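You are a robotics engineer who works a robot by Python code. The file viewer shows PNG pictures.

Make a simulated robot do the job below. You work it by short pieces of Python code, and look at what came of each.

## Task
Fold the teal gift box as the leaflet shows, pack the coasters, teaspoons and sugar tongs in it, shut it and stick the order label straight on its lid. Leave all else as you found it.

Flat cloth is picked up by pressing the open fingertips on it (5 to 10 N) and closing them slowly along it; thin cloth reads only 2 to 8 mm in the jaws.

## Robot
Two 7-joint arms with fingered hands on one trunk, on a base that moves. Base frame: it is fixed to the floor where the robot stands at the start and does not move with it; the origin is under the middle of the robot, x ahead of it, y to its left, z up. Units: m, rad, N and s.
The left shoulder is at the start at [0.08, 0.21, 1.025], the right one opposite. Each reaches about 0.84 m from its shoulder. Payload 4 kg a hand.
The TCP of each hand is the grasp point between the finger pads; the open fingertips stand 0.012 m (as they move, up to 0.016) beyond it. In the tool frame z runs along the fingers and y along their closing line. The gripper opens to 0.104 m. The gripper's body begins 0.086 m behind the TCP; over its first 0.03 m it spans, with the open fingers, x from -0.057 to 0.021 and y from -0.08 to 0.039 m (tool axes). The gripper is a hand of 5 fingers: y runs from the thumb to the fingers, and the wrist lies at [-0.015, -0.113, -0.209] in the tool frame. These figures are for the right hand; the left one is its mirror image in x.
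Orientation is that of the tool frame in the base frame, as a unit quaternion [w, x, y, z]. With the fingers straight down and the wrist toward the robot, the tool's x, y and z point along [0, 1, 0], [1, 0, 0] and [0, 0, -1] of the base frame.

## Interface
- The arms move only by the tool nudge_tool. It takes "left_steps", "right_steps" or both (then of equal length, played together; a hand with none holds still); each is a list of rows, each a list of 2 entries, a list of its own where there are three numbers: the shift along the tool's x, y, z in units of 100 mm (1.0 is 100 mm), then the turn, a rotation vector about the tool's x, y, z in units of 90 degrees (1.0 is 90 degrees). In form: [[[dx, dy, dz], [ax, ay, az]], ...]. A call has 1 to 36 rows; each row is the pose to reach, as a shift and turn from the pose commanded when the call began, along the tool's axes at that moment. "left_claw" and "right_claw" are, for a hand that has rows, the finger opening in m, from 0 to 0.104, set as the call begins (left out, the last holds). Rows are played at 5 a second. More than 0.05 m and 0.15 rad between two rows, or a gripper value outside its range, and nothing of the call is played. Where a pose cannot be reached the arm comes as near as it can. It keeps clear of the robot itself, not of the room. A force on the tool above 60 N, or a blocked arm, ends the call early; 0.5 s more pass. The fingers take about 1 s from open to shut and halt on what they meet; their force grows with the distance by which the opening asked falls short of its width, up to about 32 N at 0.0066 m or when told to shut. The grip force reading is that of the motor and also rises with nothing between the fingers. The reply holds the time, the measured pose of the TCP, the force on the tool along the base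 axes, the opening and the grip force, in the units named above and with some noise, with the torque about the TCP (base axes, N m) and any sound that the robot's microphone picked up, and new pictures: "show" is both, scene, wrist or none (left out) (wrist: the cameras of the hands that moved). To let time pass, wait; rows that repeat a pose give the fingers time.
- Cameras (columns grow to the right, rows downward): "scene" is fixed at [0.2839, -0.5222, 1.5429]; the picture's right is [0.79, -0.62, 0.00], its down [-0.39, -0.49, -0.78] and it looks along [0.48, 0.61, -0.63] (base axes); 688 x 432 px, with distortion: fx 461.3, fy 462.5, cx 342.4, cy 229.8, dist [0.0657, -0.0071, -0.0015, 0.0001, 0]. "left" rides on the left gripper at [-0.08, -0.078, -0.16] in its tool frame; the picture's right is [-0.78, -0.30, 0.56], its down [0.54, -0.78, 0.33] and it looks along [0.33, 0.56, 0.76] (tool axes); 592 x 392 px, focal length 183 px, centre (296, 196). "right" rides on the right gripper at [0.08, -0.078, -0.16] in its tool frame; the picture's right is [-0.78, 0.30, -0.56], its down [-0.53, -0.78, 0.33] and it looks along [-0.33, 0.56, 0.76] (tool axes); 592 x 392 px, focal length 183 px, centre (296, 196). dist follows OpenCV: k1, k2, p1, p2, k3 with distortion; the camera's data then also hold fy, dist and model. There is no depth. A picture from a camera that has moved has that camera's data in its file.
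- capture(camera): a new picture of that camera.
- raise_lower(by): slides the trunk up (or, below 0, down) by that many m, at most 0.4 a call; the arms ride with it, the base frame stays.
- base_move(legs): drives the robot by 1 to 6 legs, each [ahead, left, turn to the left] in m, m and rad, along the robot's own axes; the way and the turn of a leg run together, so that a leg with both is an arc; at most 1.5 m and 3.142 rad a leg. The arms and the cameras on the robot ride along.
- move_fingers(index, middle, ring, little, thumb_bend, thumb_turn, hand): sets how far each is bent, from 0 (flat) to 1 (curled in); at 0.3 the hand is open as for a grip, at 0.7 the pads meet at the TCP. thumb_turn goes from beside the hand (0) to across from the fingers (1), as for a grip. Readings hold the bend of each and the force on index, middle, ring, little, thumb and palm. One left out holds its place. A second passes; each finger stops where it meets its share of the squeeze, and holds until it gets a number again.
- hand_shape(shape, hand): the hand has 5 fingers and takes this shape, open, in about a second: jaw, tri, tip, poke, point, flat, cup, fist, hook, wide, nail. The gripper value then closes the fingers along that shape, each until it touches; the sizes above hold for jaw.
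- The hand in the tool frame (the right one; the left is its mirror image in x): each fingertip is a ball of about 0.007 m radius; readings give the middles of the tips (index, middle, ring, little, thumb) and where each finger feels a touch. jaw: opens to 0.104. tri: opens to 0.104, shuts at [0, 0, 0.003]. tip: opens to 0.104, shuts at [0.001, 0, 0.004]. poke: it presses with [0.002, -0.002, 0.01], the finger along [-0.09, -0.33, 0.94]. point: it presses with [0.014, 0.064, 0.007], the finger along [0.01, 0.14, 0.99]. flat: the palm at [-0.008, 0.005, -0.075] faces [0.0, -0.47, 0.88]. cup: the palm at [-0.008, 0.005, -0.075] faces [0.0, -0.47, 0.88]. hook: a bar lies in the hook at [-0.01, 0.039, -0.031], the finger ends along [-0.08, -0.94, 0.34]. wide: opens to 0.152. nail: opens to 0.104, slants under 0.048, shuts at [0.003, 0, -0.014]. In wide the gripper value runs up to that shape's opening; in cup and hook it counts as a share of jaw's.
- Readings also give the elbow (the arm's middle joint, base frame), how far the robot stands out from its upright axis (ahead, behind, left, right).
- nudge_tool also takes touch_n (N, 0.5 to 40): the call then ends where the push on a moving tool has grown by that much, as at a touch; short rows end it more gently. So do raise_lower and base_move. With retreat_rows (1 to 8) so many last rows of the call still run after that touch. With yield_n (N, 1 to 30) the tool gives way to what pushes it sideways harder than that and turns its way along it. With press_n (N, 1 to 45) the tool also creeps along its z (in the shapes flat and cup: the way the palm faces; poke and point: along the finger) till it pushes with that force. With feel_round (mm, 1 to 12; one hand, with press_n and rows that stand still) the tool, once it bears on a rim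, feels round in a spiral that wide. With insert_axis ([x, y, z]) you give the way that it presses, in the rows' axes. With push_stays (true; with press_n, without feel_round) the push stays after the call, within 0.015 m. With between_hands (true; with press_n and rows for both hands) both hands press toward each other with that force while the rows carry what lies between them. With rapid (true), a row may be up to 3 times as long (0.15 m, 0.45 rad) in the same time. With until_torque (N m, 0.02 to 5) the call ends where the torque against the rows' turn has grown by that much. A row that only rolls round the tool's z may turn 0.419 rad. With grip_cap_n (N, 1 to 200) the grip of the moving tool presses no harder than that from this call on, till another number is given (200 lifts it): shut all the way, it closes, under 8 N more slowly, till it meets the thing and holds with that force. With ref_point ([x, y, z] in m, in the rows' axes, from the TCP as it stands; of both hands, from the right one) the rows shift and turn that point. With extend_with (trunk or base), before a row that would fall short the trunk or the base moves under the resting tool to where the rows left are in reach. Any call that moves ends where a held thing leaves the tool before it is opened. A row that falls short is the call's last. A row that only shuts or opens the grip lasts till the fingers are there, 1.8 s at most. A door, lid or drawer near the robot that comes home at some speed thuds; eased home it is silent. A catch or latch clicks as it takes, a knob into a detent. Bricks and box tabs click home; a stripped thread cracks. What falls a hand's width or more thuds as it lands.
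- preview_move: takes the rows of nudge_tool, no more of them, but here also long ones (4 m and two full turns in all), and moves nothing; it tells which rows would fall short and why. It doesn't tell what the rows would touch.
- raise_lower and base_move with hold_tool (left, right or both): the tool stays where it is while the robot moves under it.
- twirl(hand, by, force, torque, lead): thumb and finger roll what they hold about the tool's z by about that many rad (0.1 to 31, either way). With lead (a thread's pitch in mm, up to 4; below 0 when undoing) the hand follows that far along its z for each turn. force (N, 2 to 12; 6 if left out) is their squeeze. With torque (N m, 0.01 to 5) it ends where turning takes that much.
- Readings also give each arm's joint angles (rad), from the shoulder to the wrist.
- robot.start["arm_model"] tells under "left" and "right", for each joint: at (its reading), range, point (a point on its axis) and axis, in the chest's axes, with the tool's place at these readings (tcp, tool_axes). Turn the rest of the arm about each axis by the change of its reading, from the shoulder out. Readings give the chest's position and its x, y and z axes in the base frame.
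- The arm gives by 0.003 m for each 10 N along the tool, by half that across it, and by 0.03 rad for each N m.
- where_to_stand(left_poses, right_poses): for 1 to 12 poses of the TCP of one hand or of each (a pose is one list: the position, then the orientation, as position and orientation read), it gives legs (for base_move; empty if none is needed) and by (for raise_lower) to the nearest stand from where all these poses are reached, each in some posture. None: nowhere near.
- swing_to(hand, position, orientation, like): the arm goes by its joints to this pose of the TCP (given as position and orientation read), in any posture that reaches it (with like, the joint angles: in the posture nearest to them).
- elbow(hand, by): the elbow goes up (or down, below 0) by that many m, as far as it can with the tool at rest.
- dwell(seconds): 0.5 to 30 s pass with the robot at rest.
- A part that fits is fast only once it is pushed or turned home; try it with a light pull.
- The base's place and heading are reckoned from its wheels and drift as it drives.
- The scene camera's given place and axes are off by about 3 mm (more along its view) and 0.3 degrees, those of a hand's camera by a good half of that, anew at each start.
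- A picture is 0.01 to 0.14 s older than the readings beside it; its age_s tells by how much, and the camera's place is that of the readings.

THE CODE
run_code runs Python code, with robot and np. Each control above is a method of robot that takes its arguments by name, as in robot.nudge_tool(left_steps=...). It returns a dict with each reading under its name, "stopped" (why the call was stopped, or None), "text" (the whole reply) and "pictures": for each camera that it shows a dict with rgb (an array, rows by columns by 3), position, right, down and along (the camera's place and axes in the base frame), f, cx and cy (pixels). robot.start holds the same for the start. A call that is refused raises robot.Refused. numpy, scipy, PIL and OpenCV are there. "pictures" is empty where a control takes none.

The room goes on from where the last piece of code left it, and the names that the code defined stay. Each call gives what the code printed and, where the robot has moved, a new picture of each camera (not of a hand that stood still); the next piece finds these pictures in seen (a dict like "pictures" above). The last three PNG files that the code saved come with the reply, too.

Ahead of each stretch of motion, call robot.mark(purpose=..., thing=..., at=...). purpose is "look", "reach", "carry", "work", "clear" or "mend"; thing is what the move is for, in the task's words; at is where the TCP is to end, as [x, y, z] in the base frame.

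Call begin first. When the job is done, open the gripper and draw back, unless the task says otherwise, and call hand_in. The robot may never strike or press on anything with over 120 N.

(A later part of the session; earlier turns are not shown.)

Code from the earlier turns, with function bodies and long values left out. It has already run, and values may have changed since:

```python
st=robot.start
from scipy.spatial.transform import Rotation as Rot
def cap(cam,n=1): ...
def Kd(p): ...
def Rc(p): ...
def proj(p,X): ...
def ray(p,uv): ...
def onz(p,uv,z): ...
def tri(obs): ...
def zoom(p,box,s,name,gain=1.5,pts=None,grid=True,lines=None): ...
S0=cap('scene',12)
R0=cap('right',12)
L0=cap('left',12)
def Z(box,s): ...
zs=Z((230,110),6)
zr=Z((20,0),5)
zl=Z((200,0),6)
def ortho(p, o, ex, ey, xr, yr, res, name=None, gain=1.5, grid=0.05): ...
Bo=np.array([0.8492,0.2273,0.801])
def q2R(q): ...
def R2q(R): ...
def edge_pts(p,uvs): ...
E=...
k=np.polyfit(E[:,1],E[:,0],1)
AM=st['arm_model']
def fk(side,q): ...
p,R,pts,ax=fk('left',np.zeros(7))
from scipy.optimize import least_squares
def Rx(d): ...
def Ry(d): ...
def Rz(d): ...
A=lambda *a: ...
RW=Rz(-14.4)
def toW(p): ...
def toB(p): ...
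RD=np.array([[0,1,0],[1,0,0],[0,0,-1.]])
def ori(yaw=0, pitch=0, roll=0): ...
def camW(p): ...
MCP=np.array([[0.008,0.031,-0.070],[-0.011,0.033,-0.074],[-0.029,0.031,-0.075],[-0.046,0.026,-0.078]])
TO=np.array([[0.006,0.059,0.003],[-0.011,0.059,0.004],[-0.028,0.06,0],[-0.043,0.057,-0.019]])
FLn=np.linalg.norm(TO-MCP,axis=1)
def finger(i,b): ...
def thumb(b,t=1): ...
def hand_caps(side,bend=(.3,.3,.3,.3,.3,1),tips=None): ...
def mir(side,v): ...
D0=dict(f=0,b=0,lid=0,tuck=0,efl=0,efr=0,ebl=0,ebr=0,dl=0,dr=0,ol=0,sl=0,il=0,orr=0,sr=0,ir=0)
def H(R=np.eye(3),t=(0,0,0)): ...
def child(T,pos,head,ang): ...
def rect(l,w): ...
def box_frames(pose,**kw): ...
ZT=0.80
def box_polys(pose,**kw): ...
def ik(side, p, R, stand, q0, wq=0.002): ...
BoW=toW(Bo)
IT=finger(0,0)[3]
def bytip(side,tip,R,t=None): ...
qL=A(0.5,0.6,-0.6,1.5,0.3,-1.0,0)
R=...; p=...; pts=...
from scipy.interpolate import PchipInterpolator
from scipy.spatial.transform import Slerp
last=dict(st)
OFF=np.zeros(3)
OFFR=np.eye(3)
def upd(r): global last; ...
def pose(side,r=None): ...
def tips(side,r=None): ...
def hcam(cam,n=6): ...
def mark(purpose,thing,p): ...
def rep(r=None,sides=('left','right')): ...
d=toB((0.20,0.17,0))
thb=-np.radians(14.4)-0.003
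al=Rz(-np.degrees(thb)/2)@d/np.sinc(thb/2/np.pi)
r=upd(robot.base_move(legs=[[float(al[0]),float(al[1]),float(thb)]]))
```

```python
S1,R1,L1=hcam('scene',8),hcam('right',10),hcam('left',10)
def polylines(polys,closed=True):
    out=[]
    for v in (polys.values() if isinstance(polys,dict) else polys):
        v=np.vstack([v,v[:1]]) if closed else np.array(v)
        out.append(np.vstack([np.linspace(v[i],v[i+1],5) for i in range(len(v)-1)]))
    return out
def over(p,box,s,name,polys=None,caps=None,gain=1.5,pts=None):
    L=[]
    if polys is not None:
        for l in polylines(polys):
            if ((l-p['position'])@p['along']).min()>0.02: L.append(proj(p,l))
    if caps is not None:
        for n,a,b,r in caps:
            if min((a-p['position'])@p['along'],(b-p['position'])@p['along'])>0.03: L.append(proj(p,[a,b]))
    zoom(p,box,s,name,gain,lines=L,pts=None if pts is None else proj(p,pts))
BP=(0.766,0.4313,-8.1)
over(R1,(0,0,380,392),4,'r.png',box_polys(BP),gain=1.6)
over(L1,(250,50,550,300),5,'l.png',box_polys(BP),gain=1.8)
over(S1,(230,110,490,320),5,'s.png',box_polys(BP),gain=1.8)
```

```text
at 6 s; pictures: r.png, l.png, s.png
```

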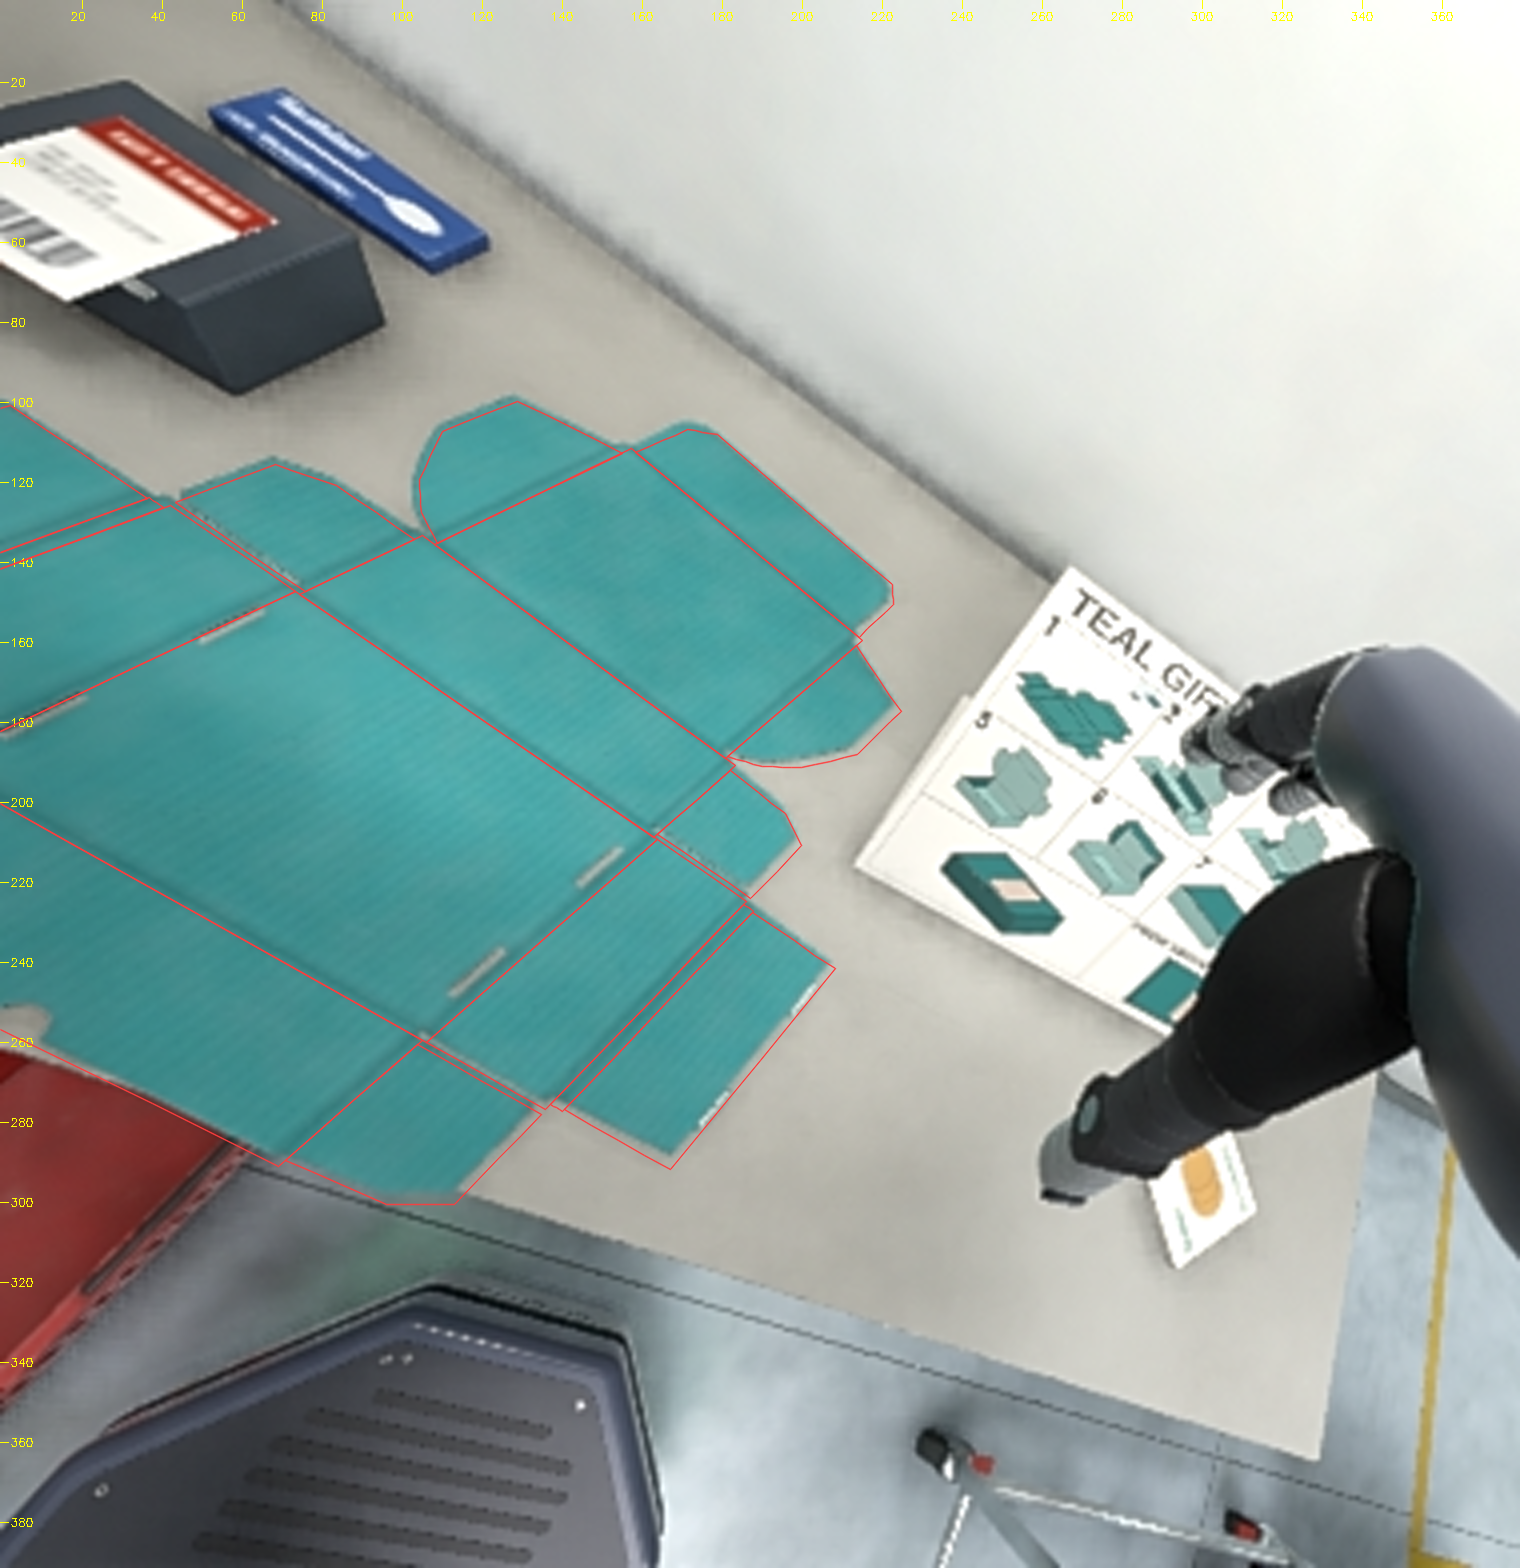

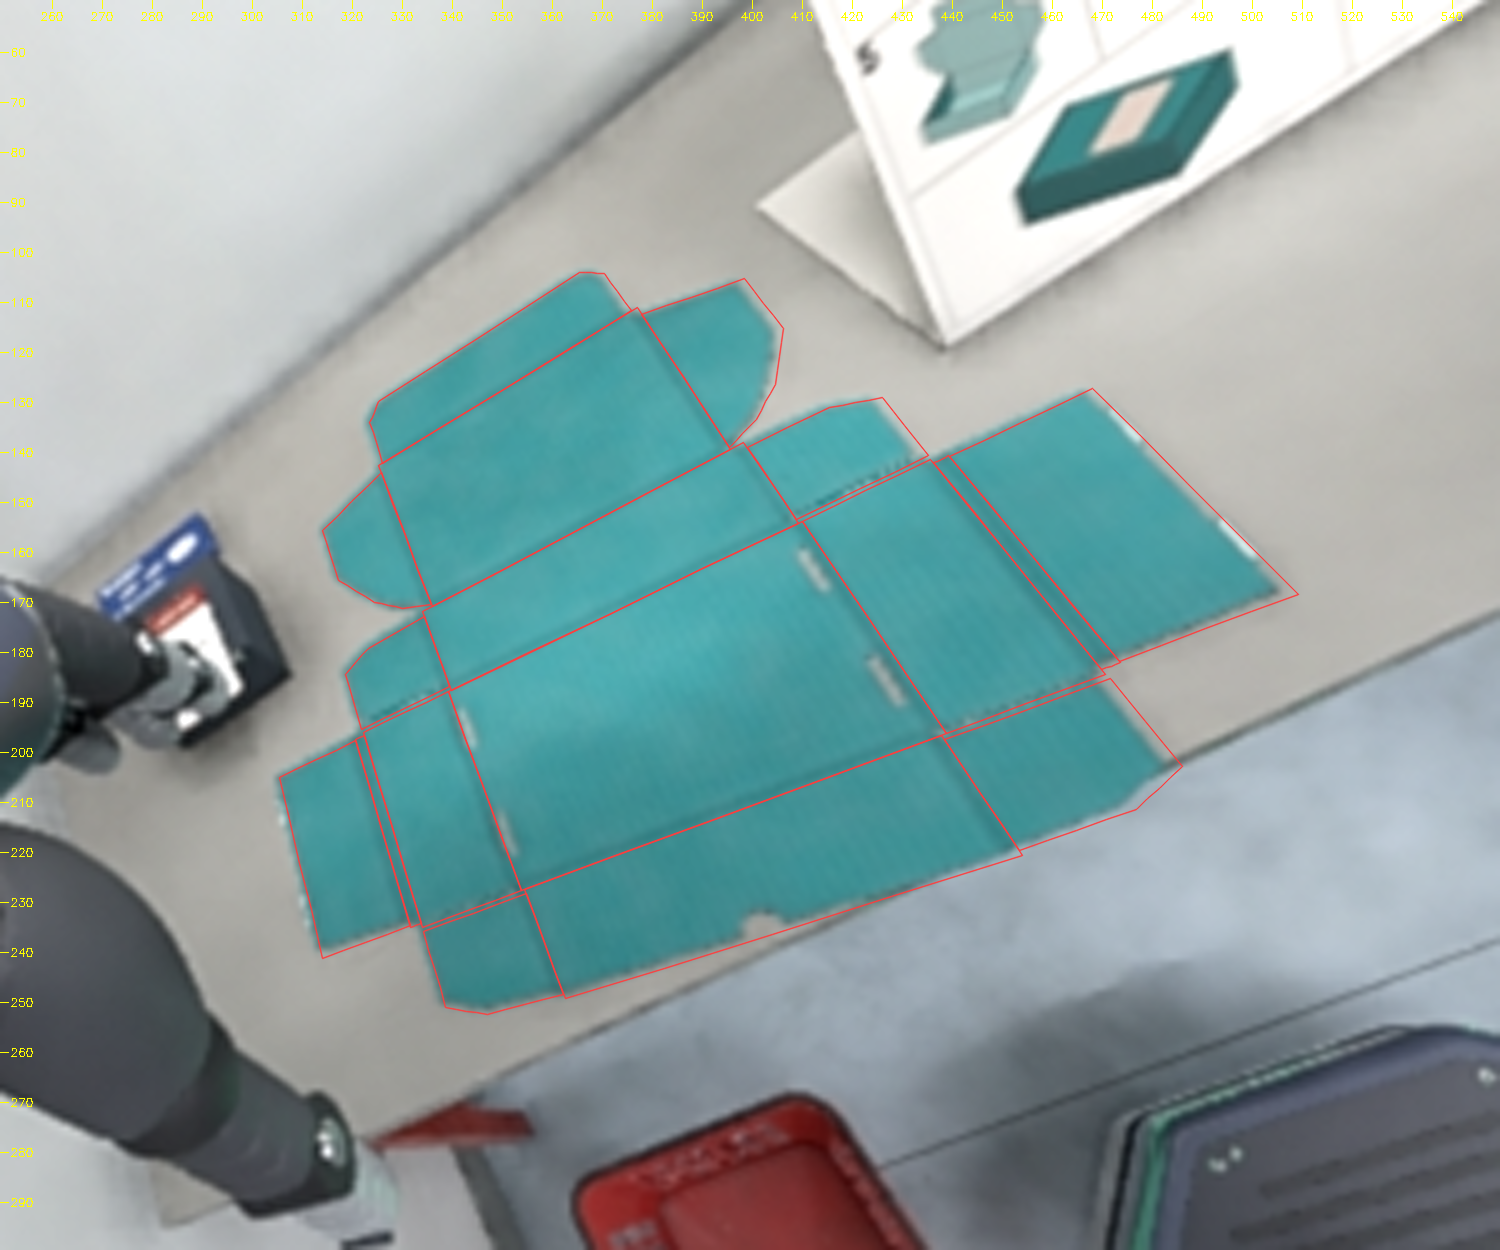

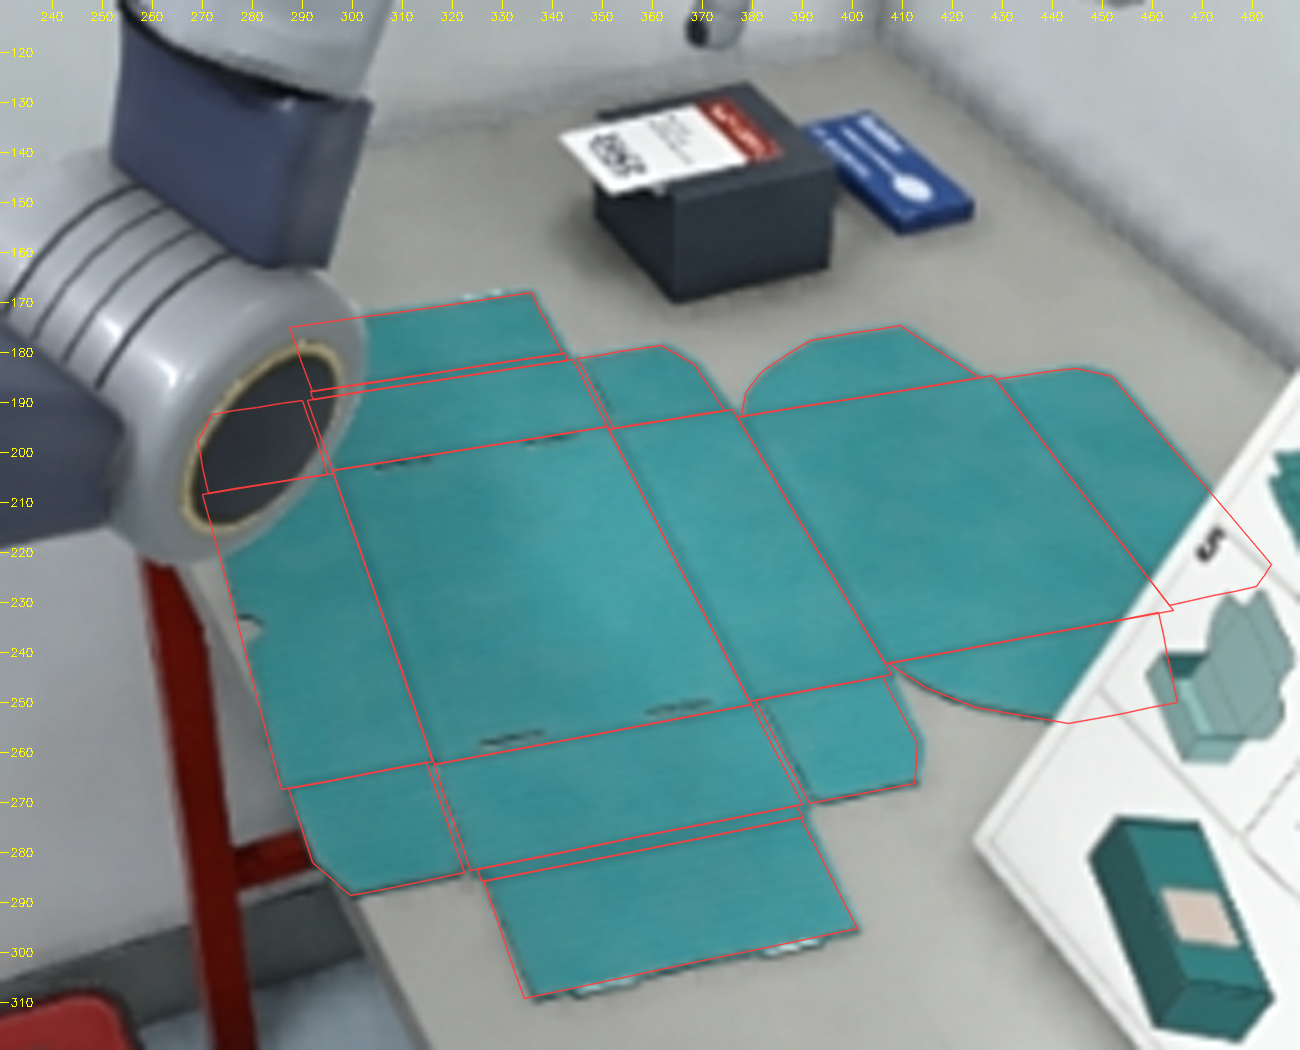

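```python
def mkpath(start,keys,vl=0.036,va=0.115):
    P=[start[0]]+[np.array(k[0],float) for k in keys]; Rs=Rot.from_matrix([start[1]]+[k[1] for k in keys])
    seg=[max(np.linalg.norm(P[i+1]-P[i])/vl,(Rs[i+1]*Rs[i].inv()).magnitude()/va,1e-3) for i in range(len(keys))]
    s=np.r_[0,np.cumsum(seg)]
    fp=PchipInterpolator(s,np.array(P)) if len(P)>2 else (lambda t:P[0]+(P[1]-P[0])*t/s[-1])
    sl=Slerp(s,Rs)
    return s[-1],lambda f:(np.array(fp(np.clip(f,0,1)*s[-1])),sl(np.clip(f,0,1)*s[-1]).as_matrix())
def ease(t,a=0.2):
    t=np.clip(t,0,1); v=1/(1-a)
    return np.where(t<a,v*t*t/(2*a),np.where(t>1-a,1-v*(1-t)**2/(2*a),v*(t-a/2)))
def torows(start,poses):
    p0,R0=start
    return [[[float(x) for x in R0.T@(p-p0)/0.1],[float(x) for x in Rot.from_matrix(R0.T@R).as_rotvec()/(np.pi/2)]] for p,R in poses]
def plan(left=None,right=None,vl=0.036,va=0.115,n=None,win=None,hold=0):
    K={s:k for s,k in (('left',left),('right',right)) if k is not None}; win=win or {}
    Pp={s:mkpath(pose(s),k,vl,va) for s,k in K.items()}
    N=n or max(2,int(np.ceil(max(Pp[s][0]/(win.get(s,(0,1))[1]-win.get(s,(0,1))[0]) for s in K)*1.25)))
    out={}
    for s in K:
        a,b=win.get(s,(0,1)); ps=[Pp[s][1](float(ease(((i+1)/N-a)/(b-a)))) for i in range(N)]
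        out[s]=ps+[ps[-1]]*hold
    return out
def preview(pl):
    r=robot.preview_move(**{s+'_steps':torows(pose(s),ps) for s,ps in pl.items()}); print(r['text'])
def run(pl,quiet=False,**kw):
    r=upd(robot.nudge_tool(**{s+'_steps':torows(pose(s),ps) for s,ps in pl.items()},**kw))
    if not quiet:
        rep(r,list(pl))
        for s in pl:
            p,R=pose(s); print(' err',s,np.round((p-pl[s][-1][0])*1000,1),'mm',np.round(np.degrees(Rot.from_matrix(R@pl[s][-1][1].T).as_rotvec()),1),'rows',len(pl[s]))
    return r
def loc(BP,x,y,z=0): return Rz(BP[2])@A(x,y,0)+A(BP[0],BP[1],ZT+z)
BP=(0.768,0.434,-8.1)
Lk=(loc(BP,-0.027,0,0.04),ori(-8.1))
Rk=(A(0.74,0.09,0.93),ori(50))
pl=plan(left=[Lk],right=[Rk]); preview(pl)
mark('reach','teal gift box blank',Rk[0])
upd(robot.hand_shape(shape='flat',hand='right')); print(last['right_fingertips'],last['right_bend'])
mark('reach','teal gift box blank',Lk[0])
run(pl,left_claw=0.06); print(np.array(last['left_fingertips']))
```

```text
every row is in reach
left fingertips at the last pose, as now bent (base frame): [[0.877, 0.213, 0.837], [0.885, 0.228, 0.836], [0.892, 0.244, 0.84], [0.895, 0.259, 0.859], [0.772, 0.263, 0.838]]
right fingertips at the last pose, as now bent (base frame): [[0.781, -0.059, 0.928], [0.792, -0.072, 0.927], [0.802, -0.086, 0.931], [0.809, -0.099, 0.95], [0.689, -0.132, 0.928]]
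[[0.0117, 0.093, -0.0212], [-0.0097, 0.1016, -0.0146], [-0.0316, 0.0911, -0.0168], [-0.0534, 0.0738, -0.0328], [0.0477, 0.053, -0.0453]] [0.01, 0.04, 0.06, 0.03, 0.32, 0.1]
t 11.8 stopped: None []
left p [0.7386 0.4368 0.8402] F [-0.7  0.   0.1] ff [0.1, 0.1, 0.1, 0.0, 0.1, 0.0] bend [0.47, 0.47, 0.47, 0.46, 0.46, 1.0] w 0.0609 q [ 1.12  0.61 -1.41  1.4   0.53 -0.88  0.11]
right p [0.7405 0.0877 0.9309] F [-0.2  0.3 -0.4] ff [0.0, 0.0, 0.1, 0.0, 0.1, 0.1] bend [0.0, 0.01, 0.0, 0.02, 0.7, 0.0] w 0.0 q [-0.41  0.51  0.49  1.44  0.28 -1.5  -0.9 ]
["left joints allow a turn about the tool's z of: [1.92, -2.618]", "right joints allow a turn about the tool's z of: [3.316, -1.92]"]
 err left [-2.7 -1.   0.2] mm [-0.   0.2  0.1] rows 16
 err right [ 0.5 -2.3  0.9] mm [-0.   0.4 -0.3] rows 16
[[-0.0062  0.037   0.0039]
 [ 0.0118  0.0369  0.0045]
 [ 0.0273  0.0372  0.0002]
 [ 0.0433  0.0398 -0.0118]
 [-0.0006 -0.0386  0.0029]]
at 12 s; pictures: scene, right, left
```

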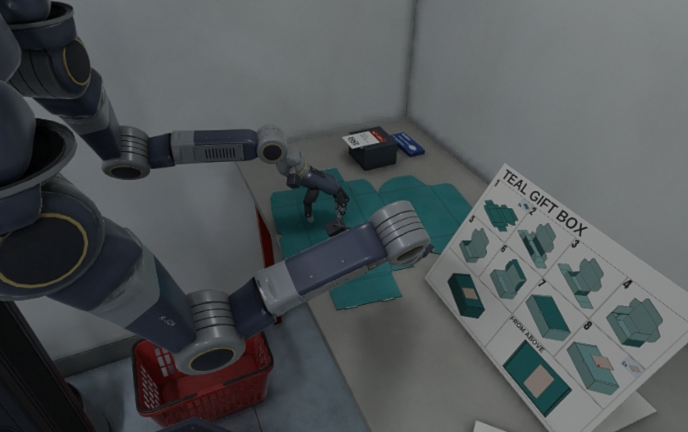

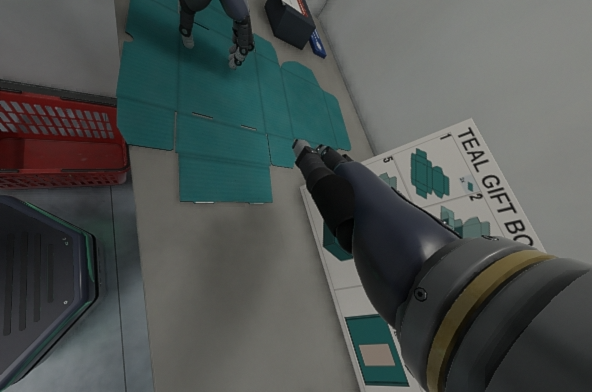

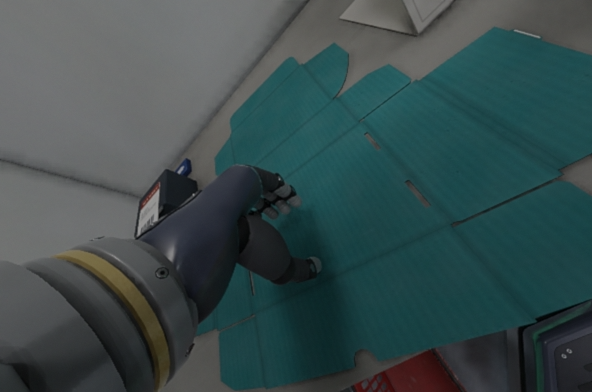

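```python
print(np.array(last['right_fingertips']))
L2,R2=hcam('left',10),hcam('right',10)
over(L2,(200,0,592,392),4,'l.png',box_polys(BP),gain=2.2)
over(R2,(100,0,380,230),6,'r.png',box_polys(BP),hand_caps('right',[0,0,0,0,.7,0],last['right_fingertips']) and None,gain=1.8,pts=np.vstack([tips('left'),tips('right')]))
zoom(L2,(350,10,592,250),6,'s.png',2.2)
```

```text
[[ 0.0118  0.0961 -0.0248]
 [-0.0113  0.1057 -0.0189]
 [-0.0318  0.0978 -0.0237]
 [-0.0536  0.0732 -0.033 ]
 [ 0.0408  0.056  -0.0479]]
at 12 s; pictures: l.png, r.png, s.png
```

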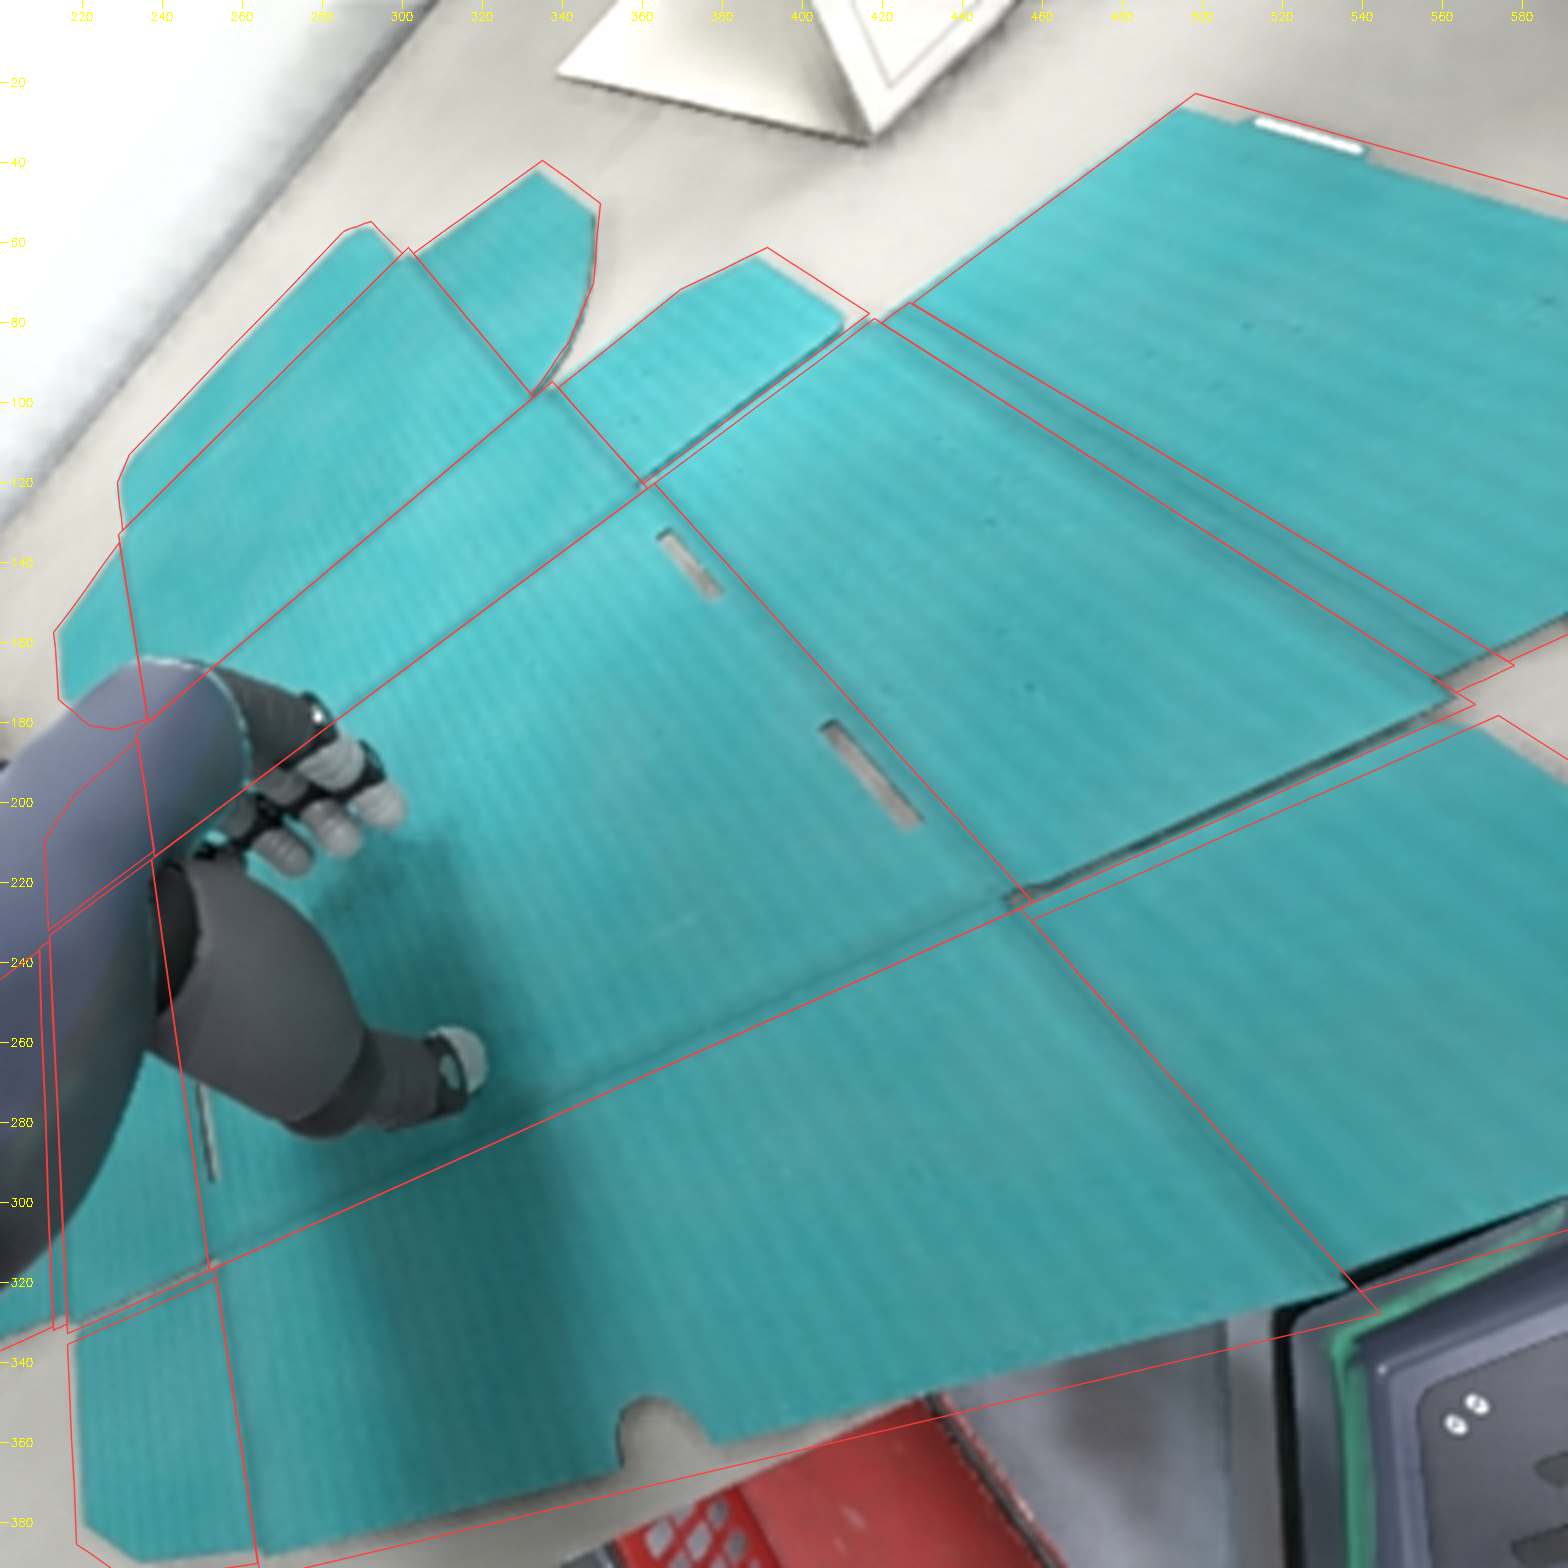

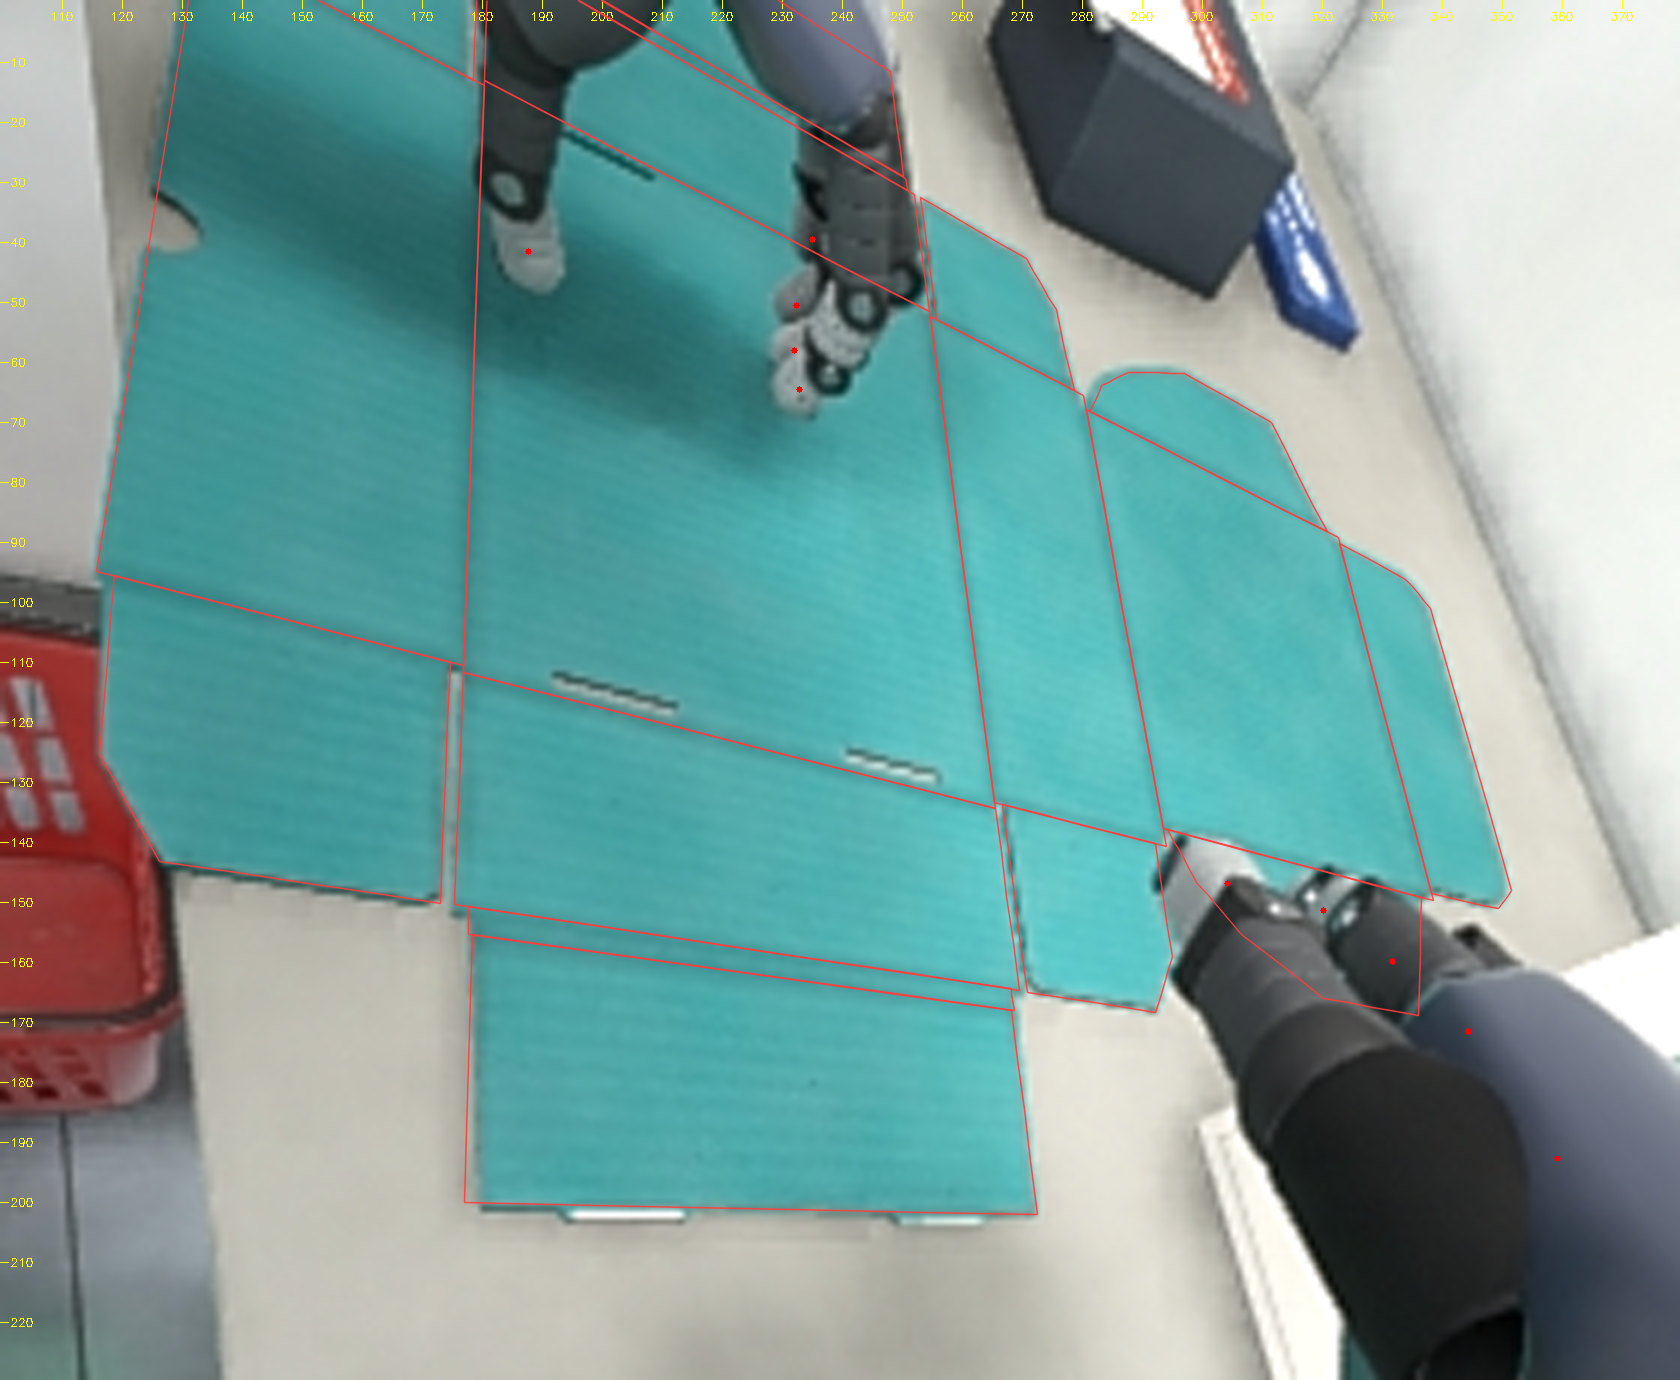

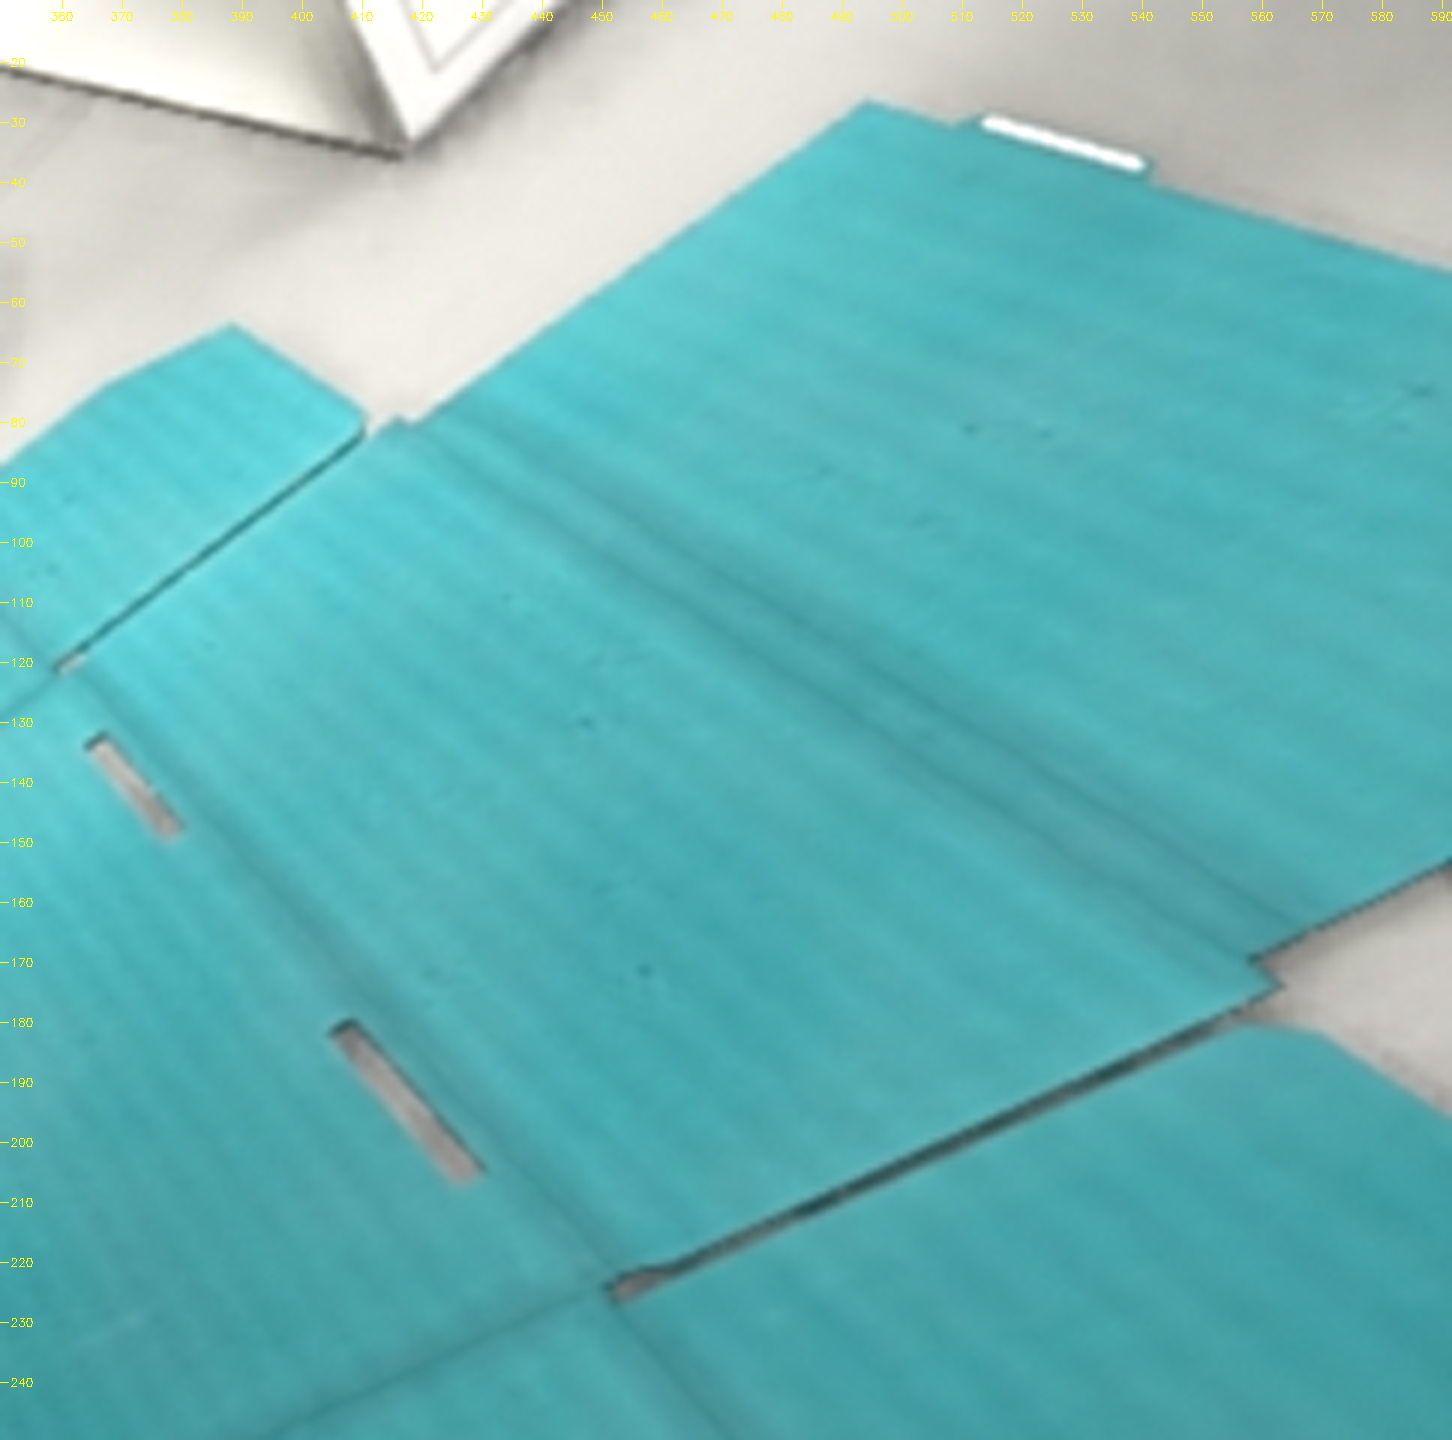

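```python
tg=(loc(BP,-0.0255,0,0.003),ori(-8.1,1.0))
mark('reach','teal gift box blank',tg[0]+A(0,0,0.008))
run(plan(left=[tg],n=6),touch_n=4)
print(tips('left'))
```

```text
t 13.8 stopped: stopped in row 5 (left hand): the force on the tool changed by as much as was asked; the commanded pose now lies on the row's line, as far along as the tool got []
left p [0.7426 0.4369 0.8149] F [ 0.6 -0.3  0.2] ff [0.0, 0.0, 0.0, 0.0, 0.3, 0.0] bend [0.47, 0.47, 0.47, 0.46, 0.46, 0.99] w 0.0609 q [ 1.11  0.58 -1.42  1.32  0.52 -0.79  0.08]
["left joints allow a turn about the tool's z of: [1.745, -2.443]", "stopped in row 5 (left hand): the force on the tool changed by as much as was asked; the commanded pose now lies on the row's line, as far along as the tool got"]
 err left [-0.2 -0.7 11.9] mm [0.1 0.3 0.1] rows 6
[[0.7784 0.4256 0.8115]
 [0.7808 0.4434 0.8109]
 [0.7832 0.4587 0.8152]
 [0.7879 0.4742 0.8273]
 [0.7043 0.4417 0.8115]]
at 14 s; pictures: scene, left
```

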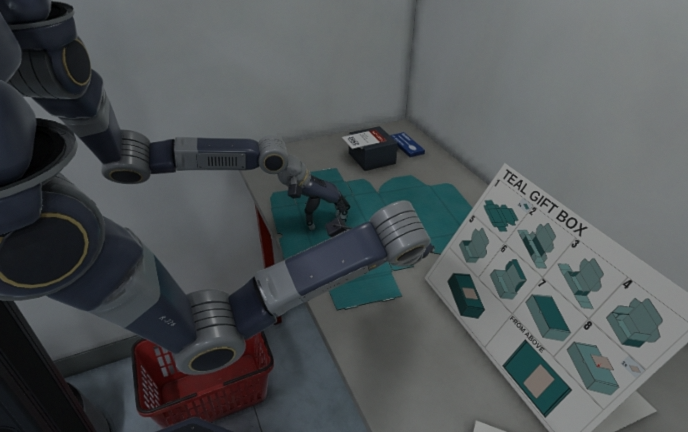

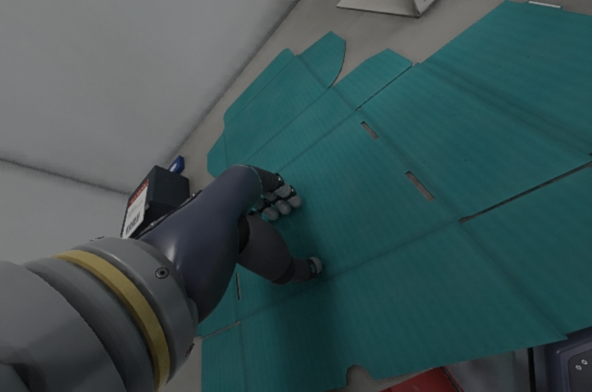

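```python
p0,R0_=pose('left')
mark('work','teal gift box blank',p0)
run({'left':[(p0,R0_)]*4},press_n=8)
print(tips('left'))
```

```text
t 14.8 stopped: None []
left p [0.7428 0.4369 0.815 ] F [ 0.3 -0.1  8.7] ff [0.0, 0.2, 0.0, 0.1, 8.5, 0.0] bend [0.47, 0.47, 0.47, 0.46, 0.47, 1.0] w 0.0609 q [ 1.1   0.58 -1.41  1.32  0.52 -0.79  0.08]
["left joints allow a turn about the tool's z of: [1.745, -2.443]"]
 err left [0.2 0.  0.1] mm [0.1 0.2 0. ] rows 4
[[0.7786 0.4256 0.8114]
 [0.781  0.4435 0.8108]
 [0.7834 0.4588 0.8152]
 [0.7881 0.4743 0.8272]
 [0.7045 0.4417 0.8118]]
at 15 s; pictures: scene
```

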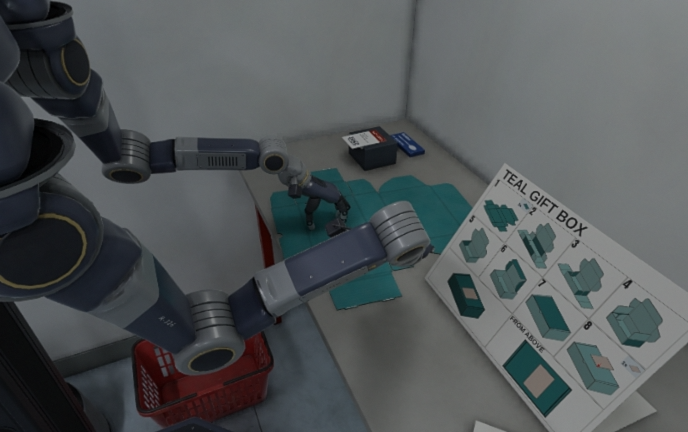

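```python
def about(P,c,Rr): return (c+Rr@(P[0]-c),Rr@P[1])
c=tips('left')[4]; P0=pose('left'); ax=Rz(-8.1)@A(0,1,0)
ps=[about(P0,c,Rot.from_rotvec(ax*np.radians(a)).as_matrix()) for a in (1.0,2.0,2.0,2.0)]
run({'left':ps},press_n=8)
print(tips('left'))
```

```text
t 15.9 stopped: None []
left p [0.7426 0.4361 0.8142] F [-0.7  1.3  8.8] ff [5.1, 3.0, 0.0, 0.0, 0.1, 0.0] bend [0.47, 0.47, 0.47, 0.46, 0.49, 1.0] w 0.0587 q [ 1.08  0.59 -1.4   1.31  0.54 -0.8   0.08]
["left joints allow a turn about the tool's z of: [1.571, -2.443]"]
 err left [-0.3 -0.9  0.5] mm [-0.1 -1.2 -0.3] rows 4
[[0.7771 0.4253 0.8098]
 [0.7808 0.4424 0.8096]
 [0.7834 0.4577 0.8139]
 [0.7883 0.4731 0.8259]
 [0.7053 0.4416 0.8119]]
at 16 s; pictures: scene
```

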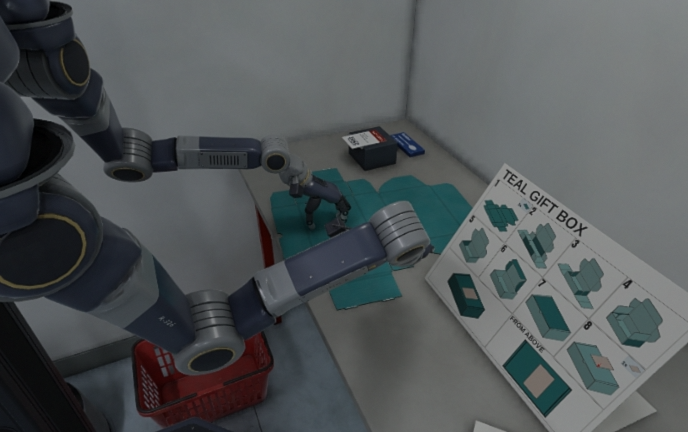

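```python
ZT=0.801
z6=Z((100,0),6); print('edge R2',onz(R2,[z6(74,10),z6(100,400),z6(183,920),z6(220,1370)],ZT))
z4=Z((0,0),4); print('edge R1',onz(R1,[z4(470,1197),z4(900,1329),z4(1318,1459)],ZT))
P0=pose('left'); c=(tips('left')[0]+tips('left')[4])/2
P0=about(P0,c,Rot.from_rotvec(ax*np.radians(-0.5)).as_matrix())
BP1=(0.642,0.43,0.0)
def carry(P,B0,B1):
    Rr=Rz(B1[2]-B0[2]); return (Rr@(P[0]-A(B0[0],B0[1],0))+A(B1[0],B1[1],0),Rr@P[1])
N=10
ps=[P0]+[carry(P0,BP,np.array(BP)+(np.array(BP1)-BP)*float(ease((i+1)/N,0.3))) for i in range(N)]
mark('work','teal gift box blank',ps[-1][0])
run({'left':ps},press_n=8)
print(tips('left'))
BP=BP1
R3=hcam('right',6);L3=hcam('left',6)
over(R3,(0,0,380,260),4,'r.png',box_polys(BP),gain=1.8)
over(L3,(150,0,592,392),3,'l.png',box_polys(BP),gain=2.0)
```

```text
edge R2 [[0.6066 0.5224 0.801 ]
 [0.6048 0.3878 0.801 ]
 [0.6108 0.2446 0.801 ]
 [0.6097 0.1424 0.801 ]]
edge R1 [[ 0.6108  0.2524  0.801 ]
 [ 0.6131 -0.012   0.801 ]
 [ 0.6155 -0.4097  0.801 ]]
t 18.6 stopped: None []
left p [0.6186 0.4291 0.8149] F [2.3 0.8 8.4] ff [0.1, 8.5, 0.0, 0.0, 0.0, 0.1] bend [0.48, 0.47, 0.47, 0.46, 0.48, 1.0] w 0.059 q [ 1.89  0.52 -2.14  1.74  0.22 -0.83  0.34]
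["left joints allow a turn about the tool's z of: [3.491, -1.396]"]
 err left [2.1 0.7 0.7] mm [ 0.2 -0.1 -0.1] rows 11
[[0.6543 0.4232 0.8108]
 [0.6568 0.4394 0.8107]
 [0.656  0.4562 0.8151]
 [0.6587 0.4721 0.8272]
 [0.5794 0.4298 0.8113]]
at 19 s; pictures: scene, left, r.png, l.png
```

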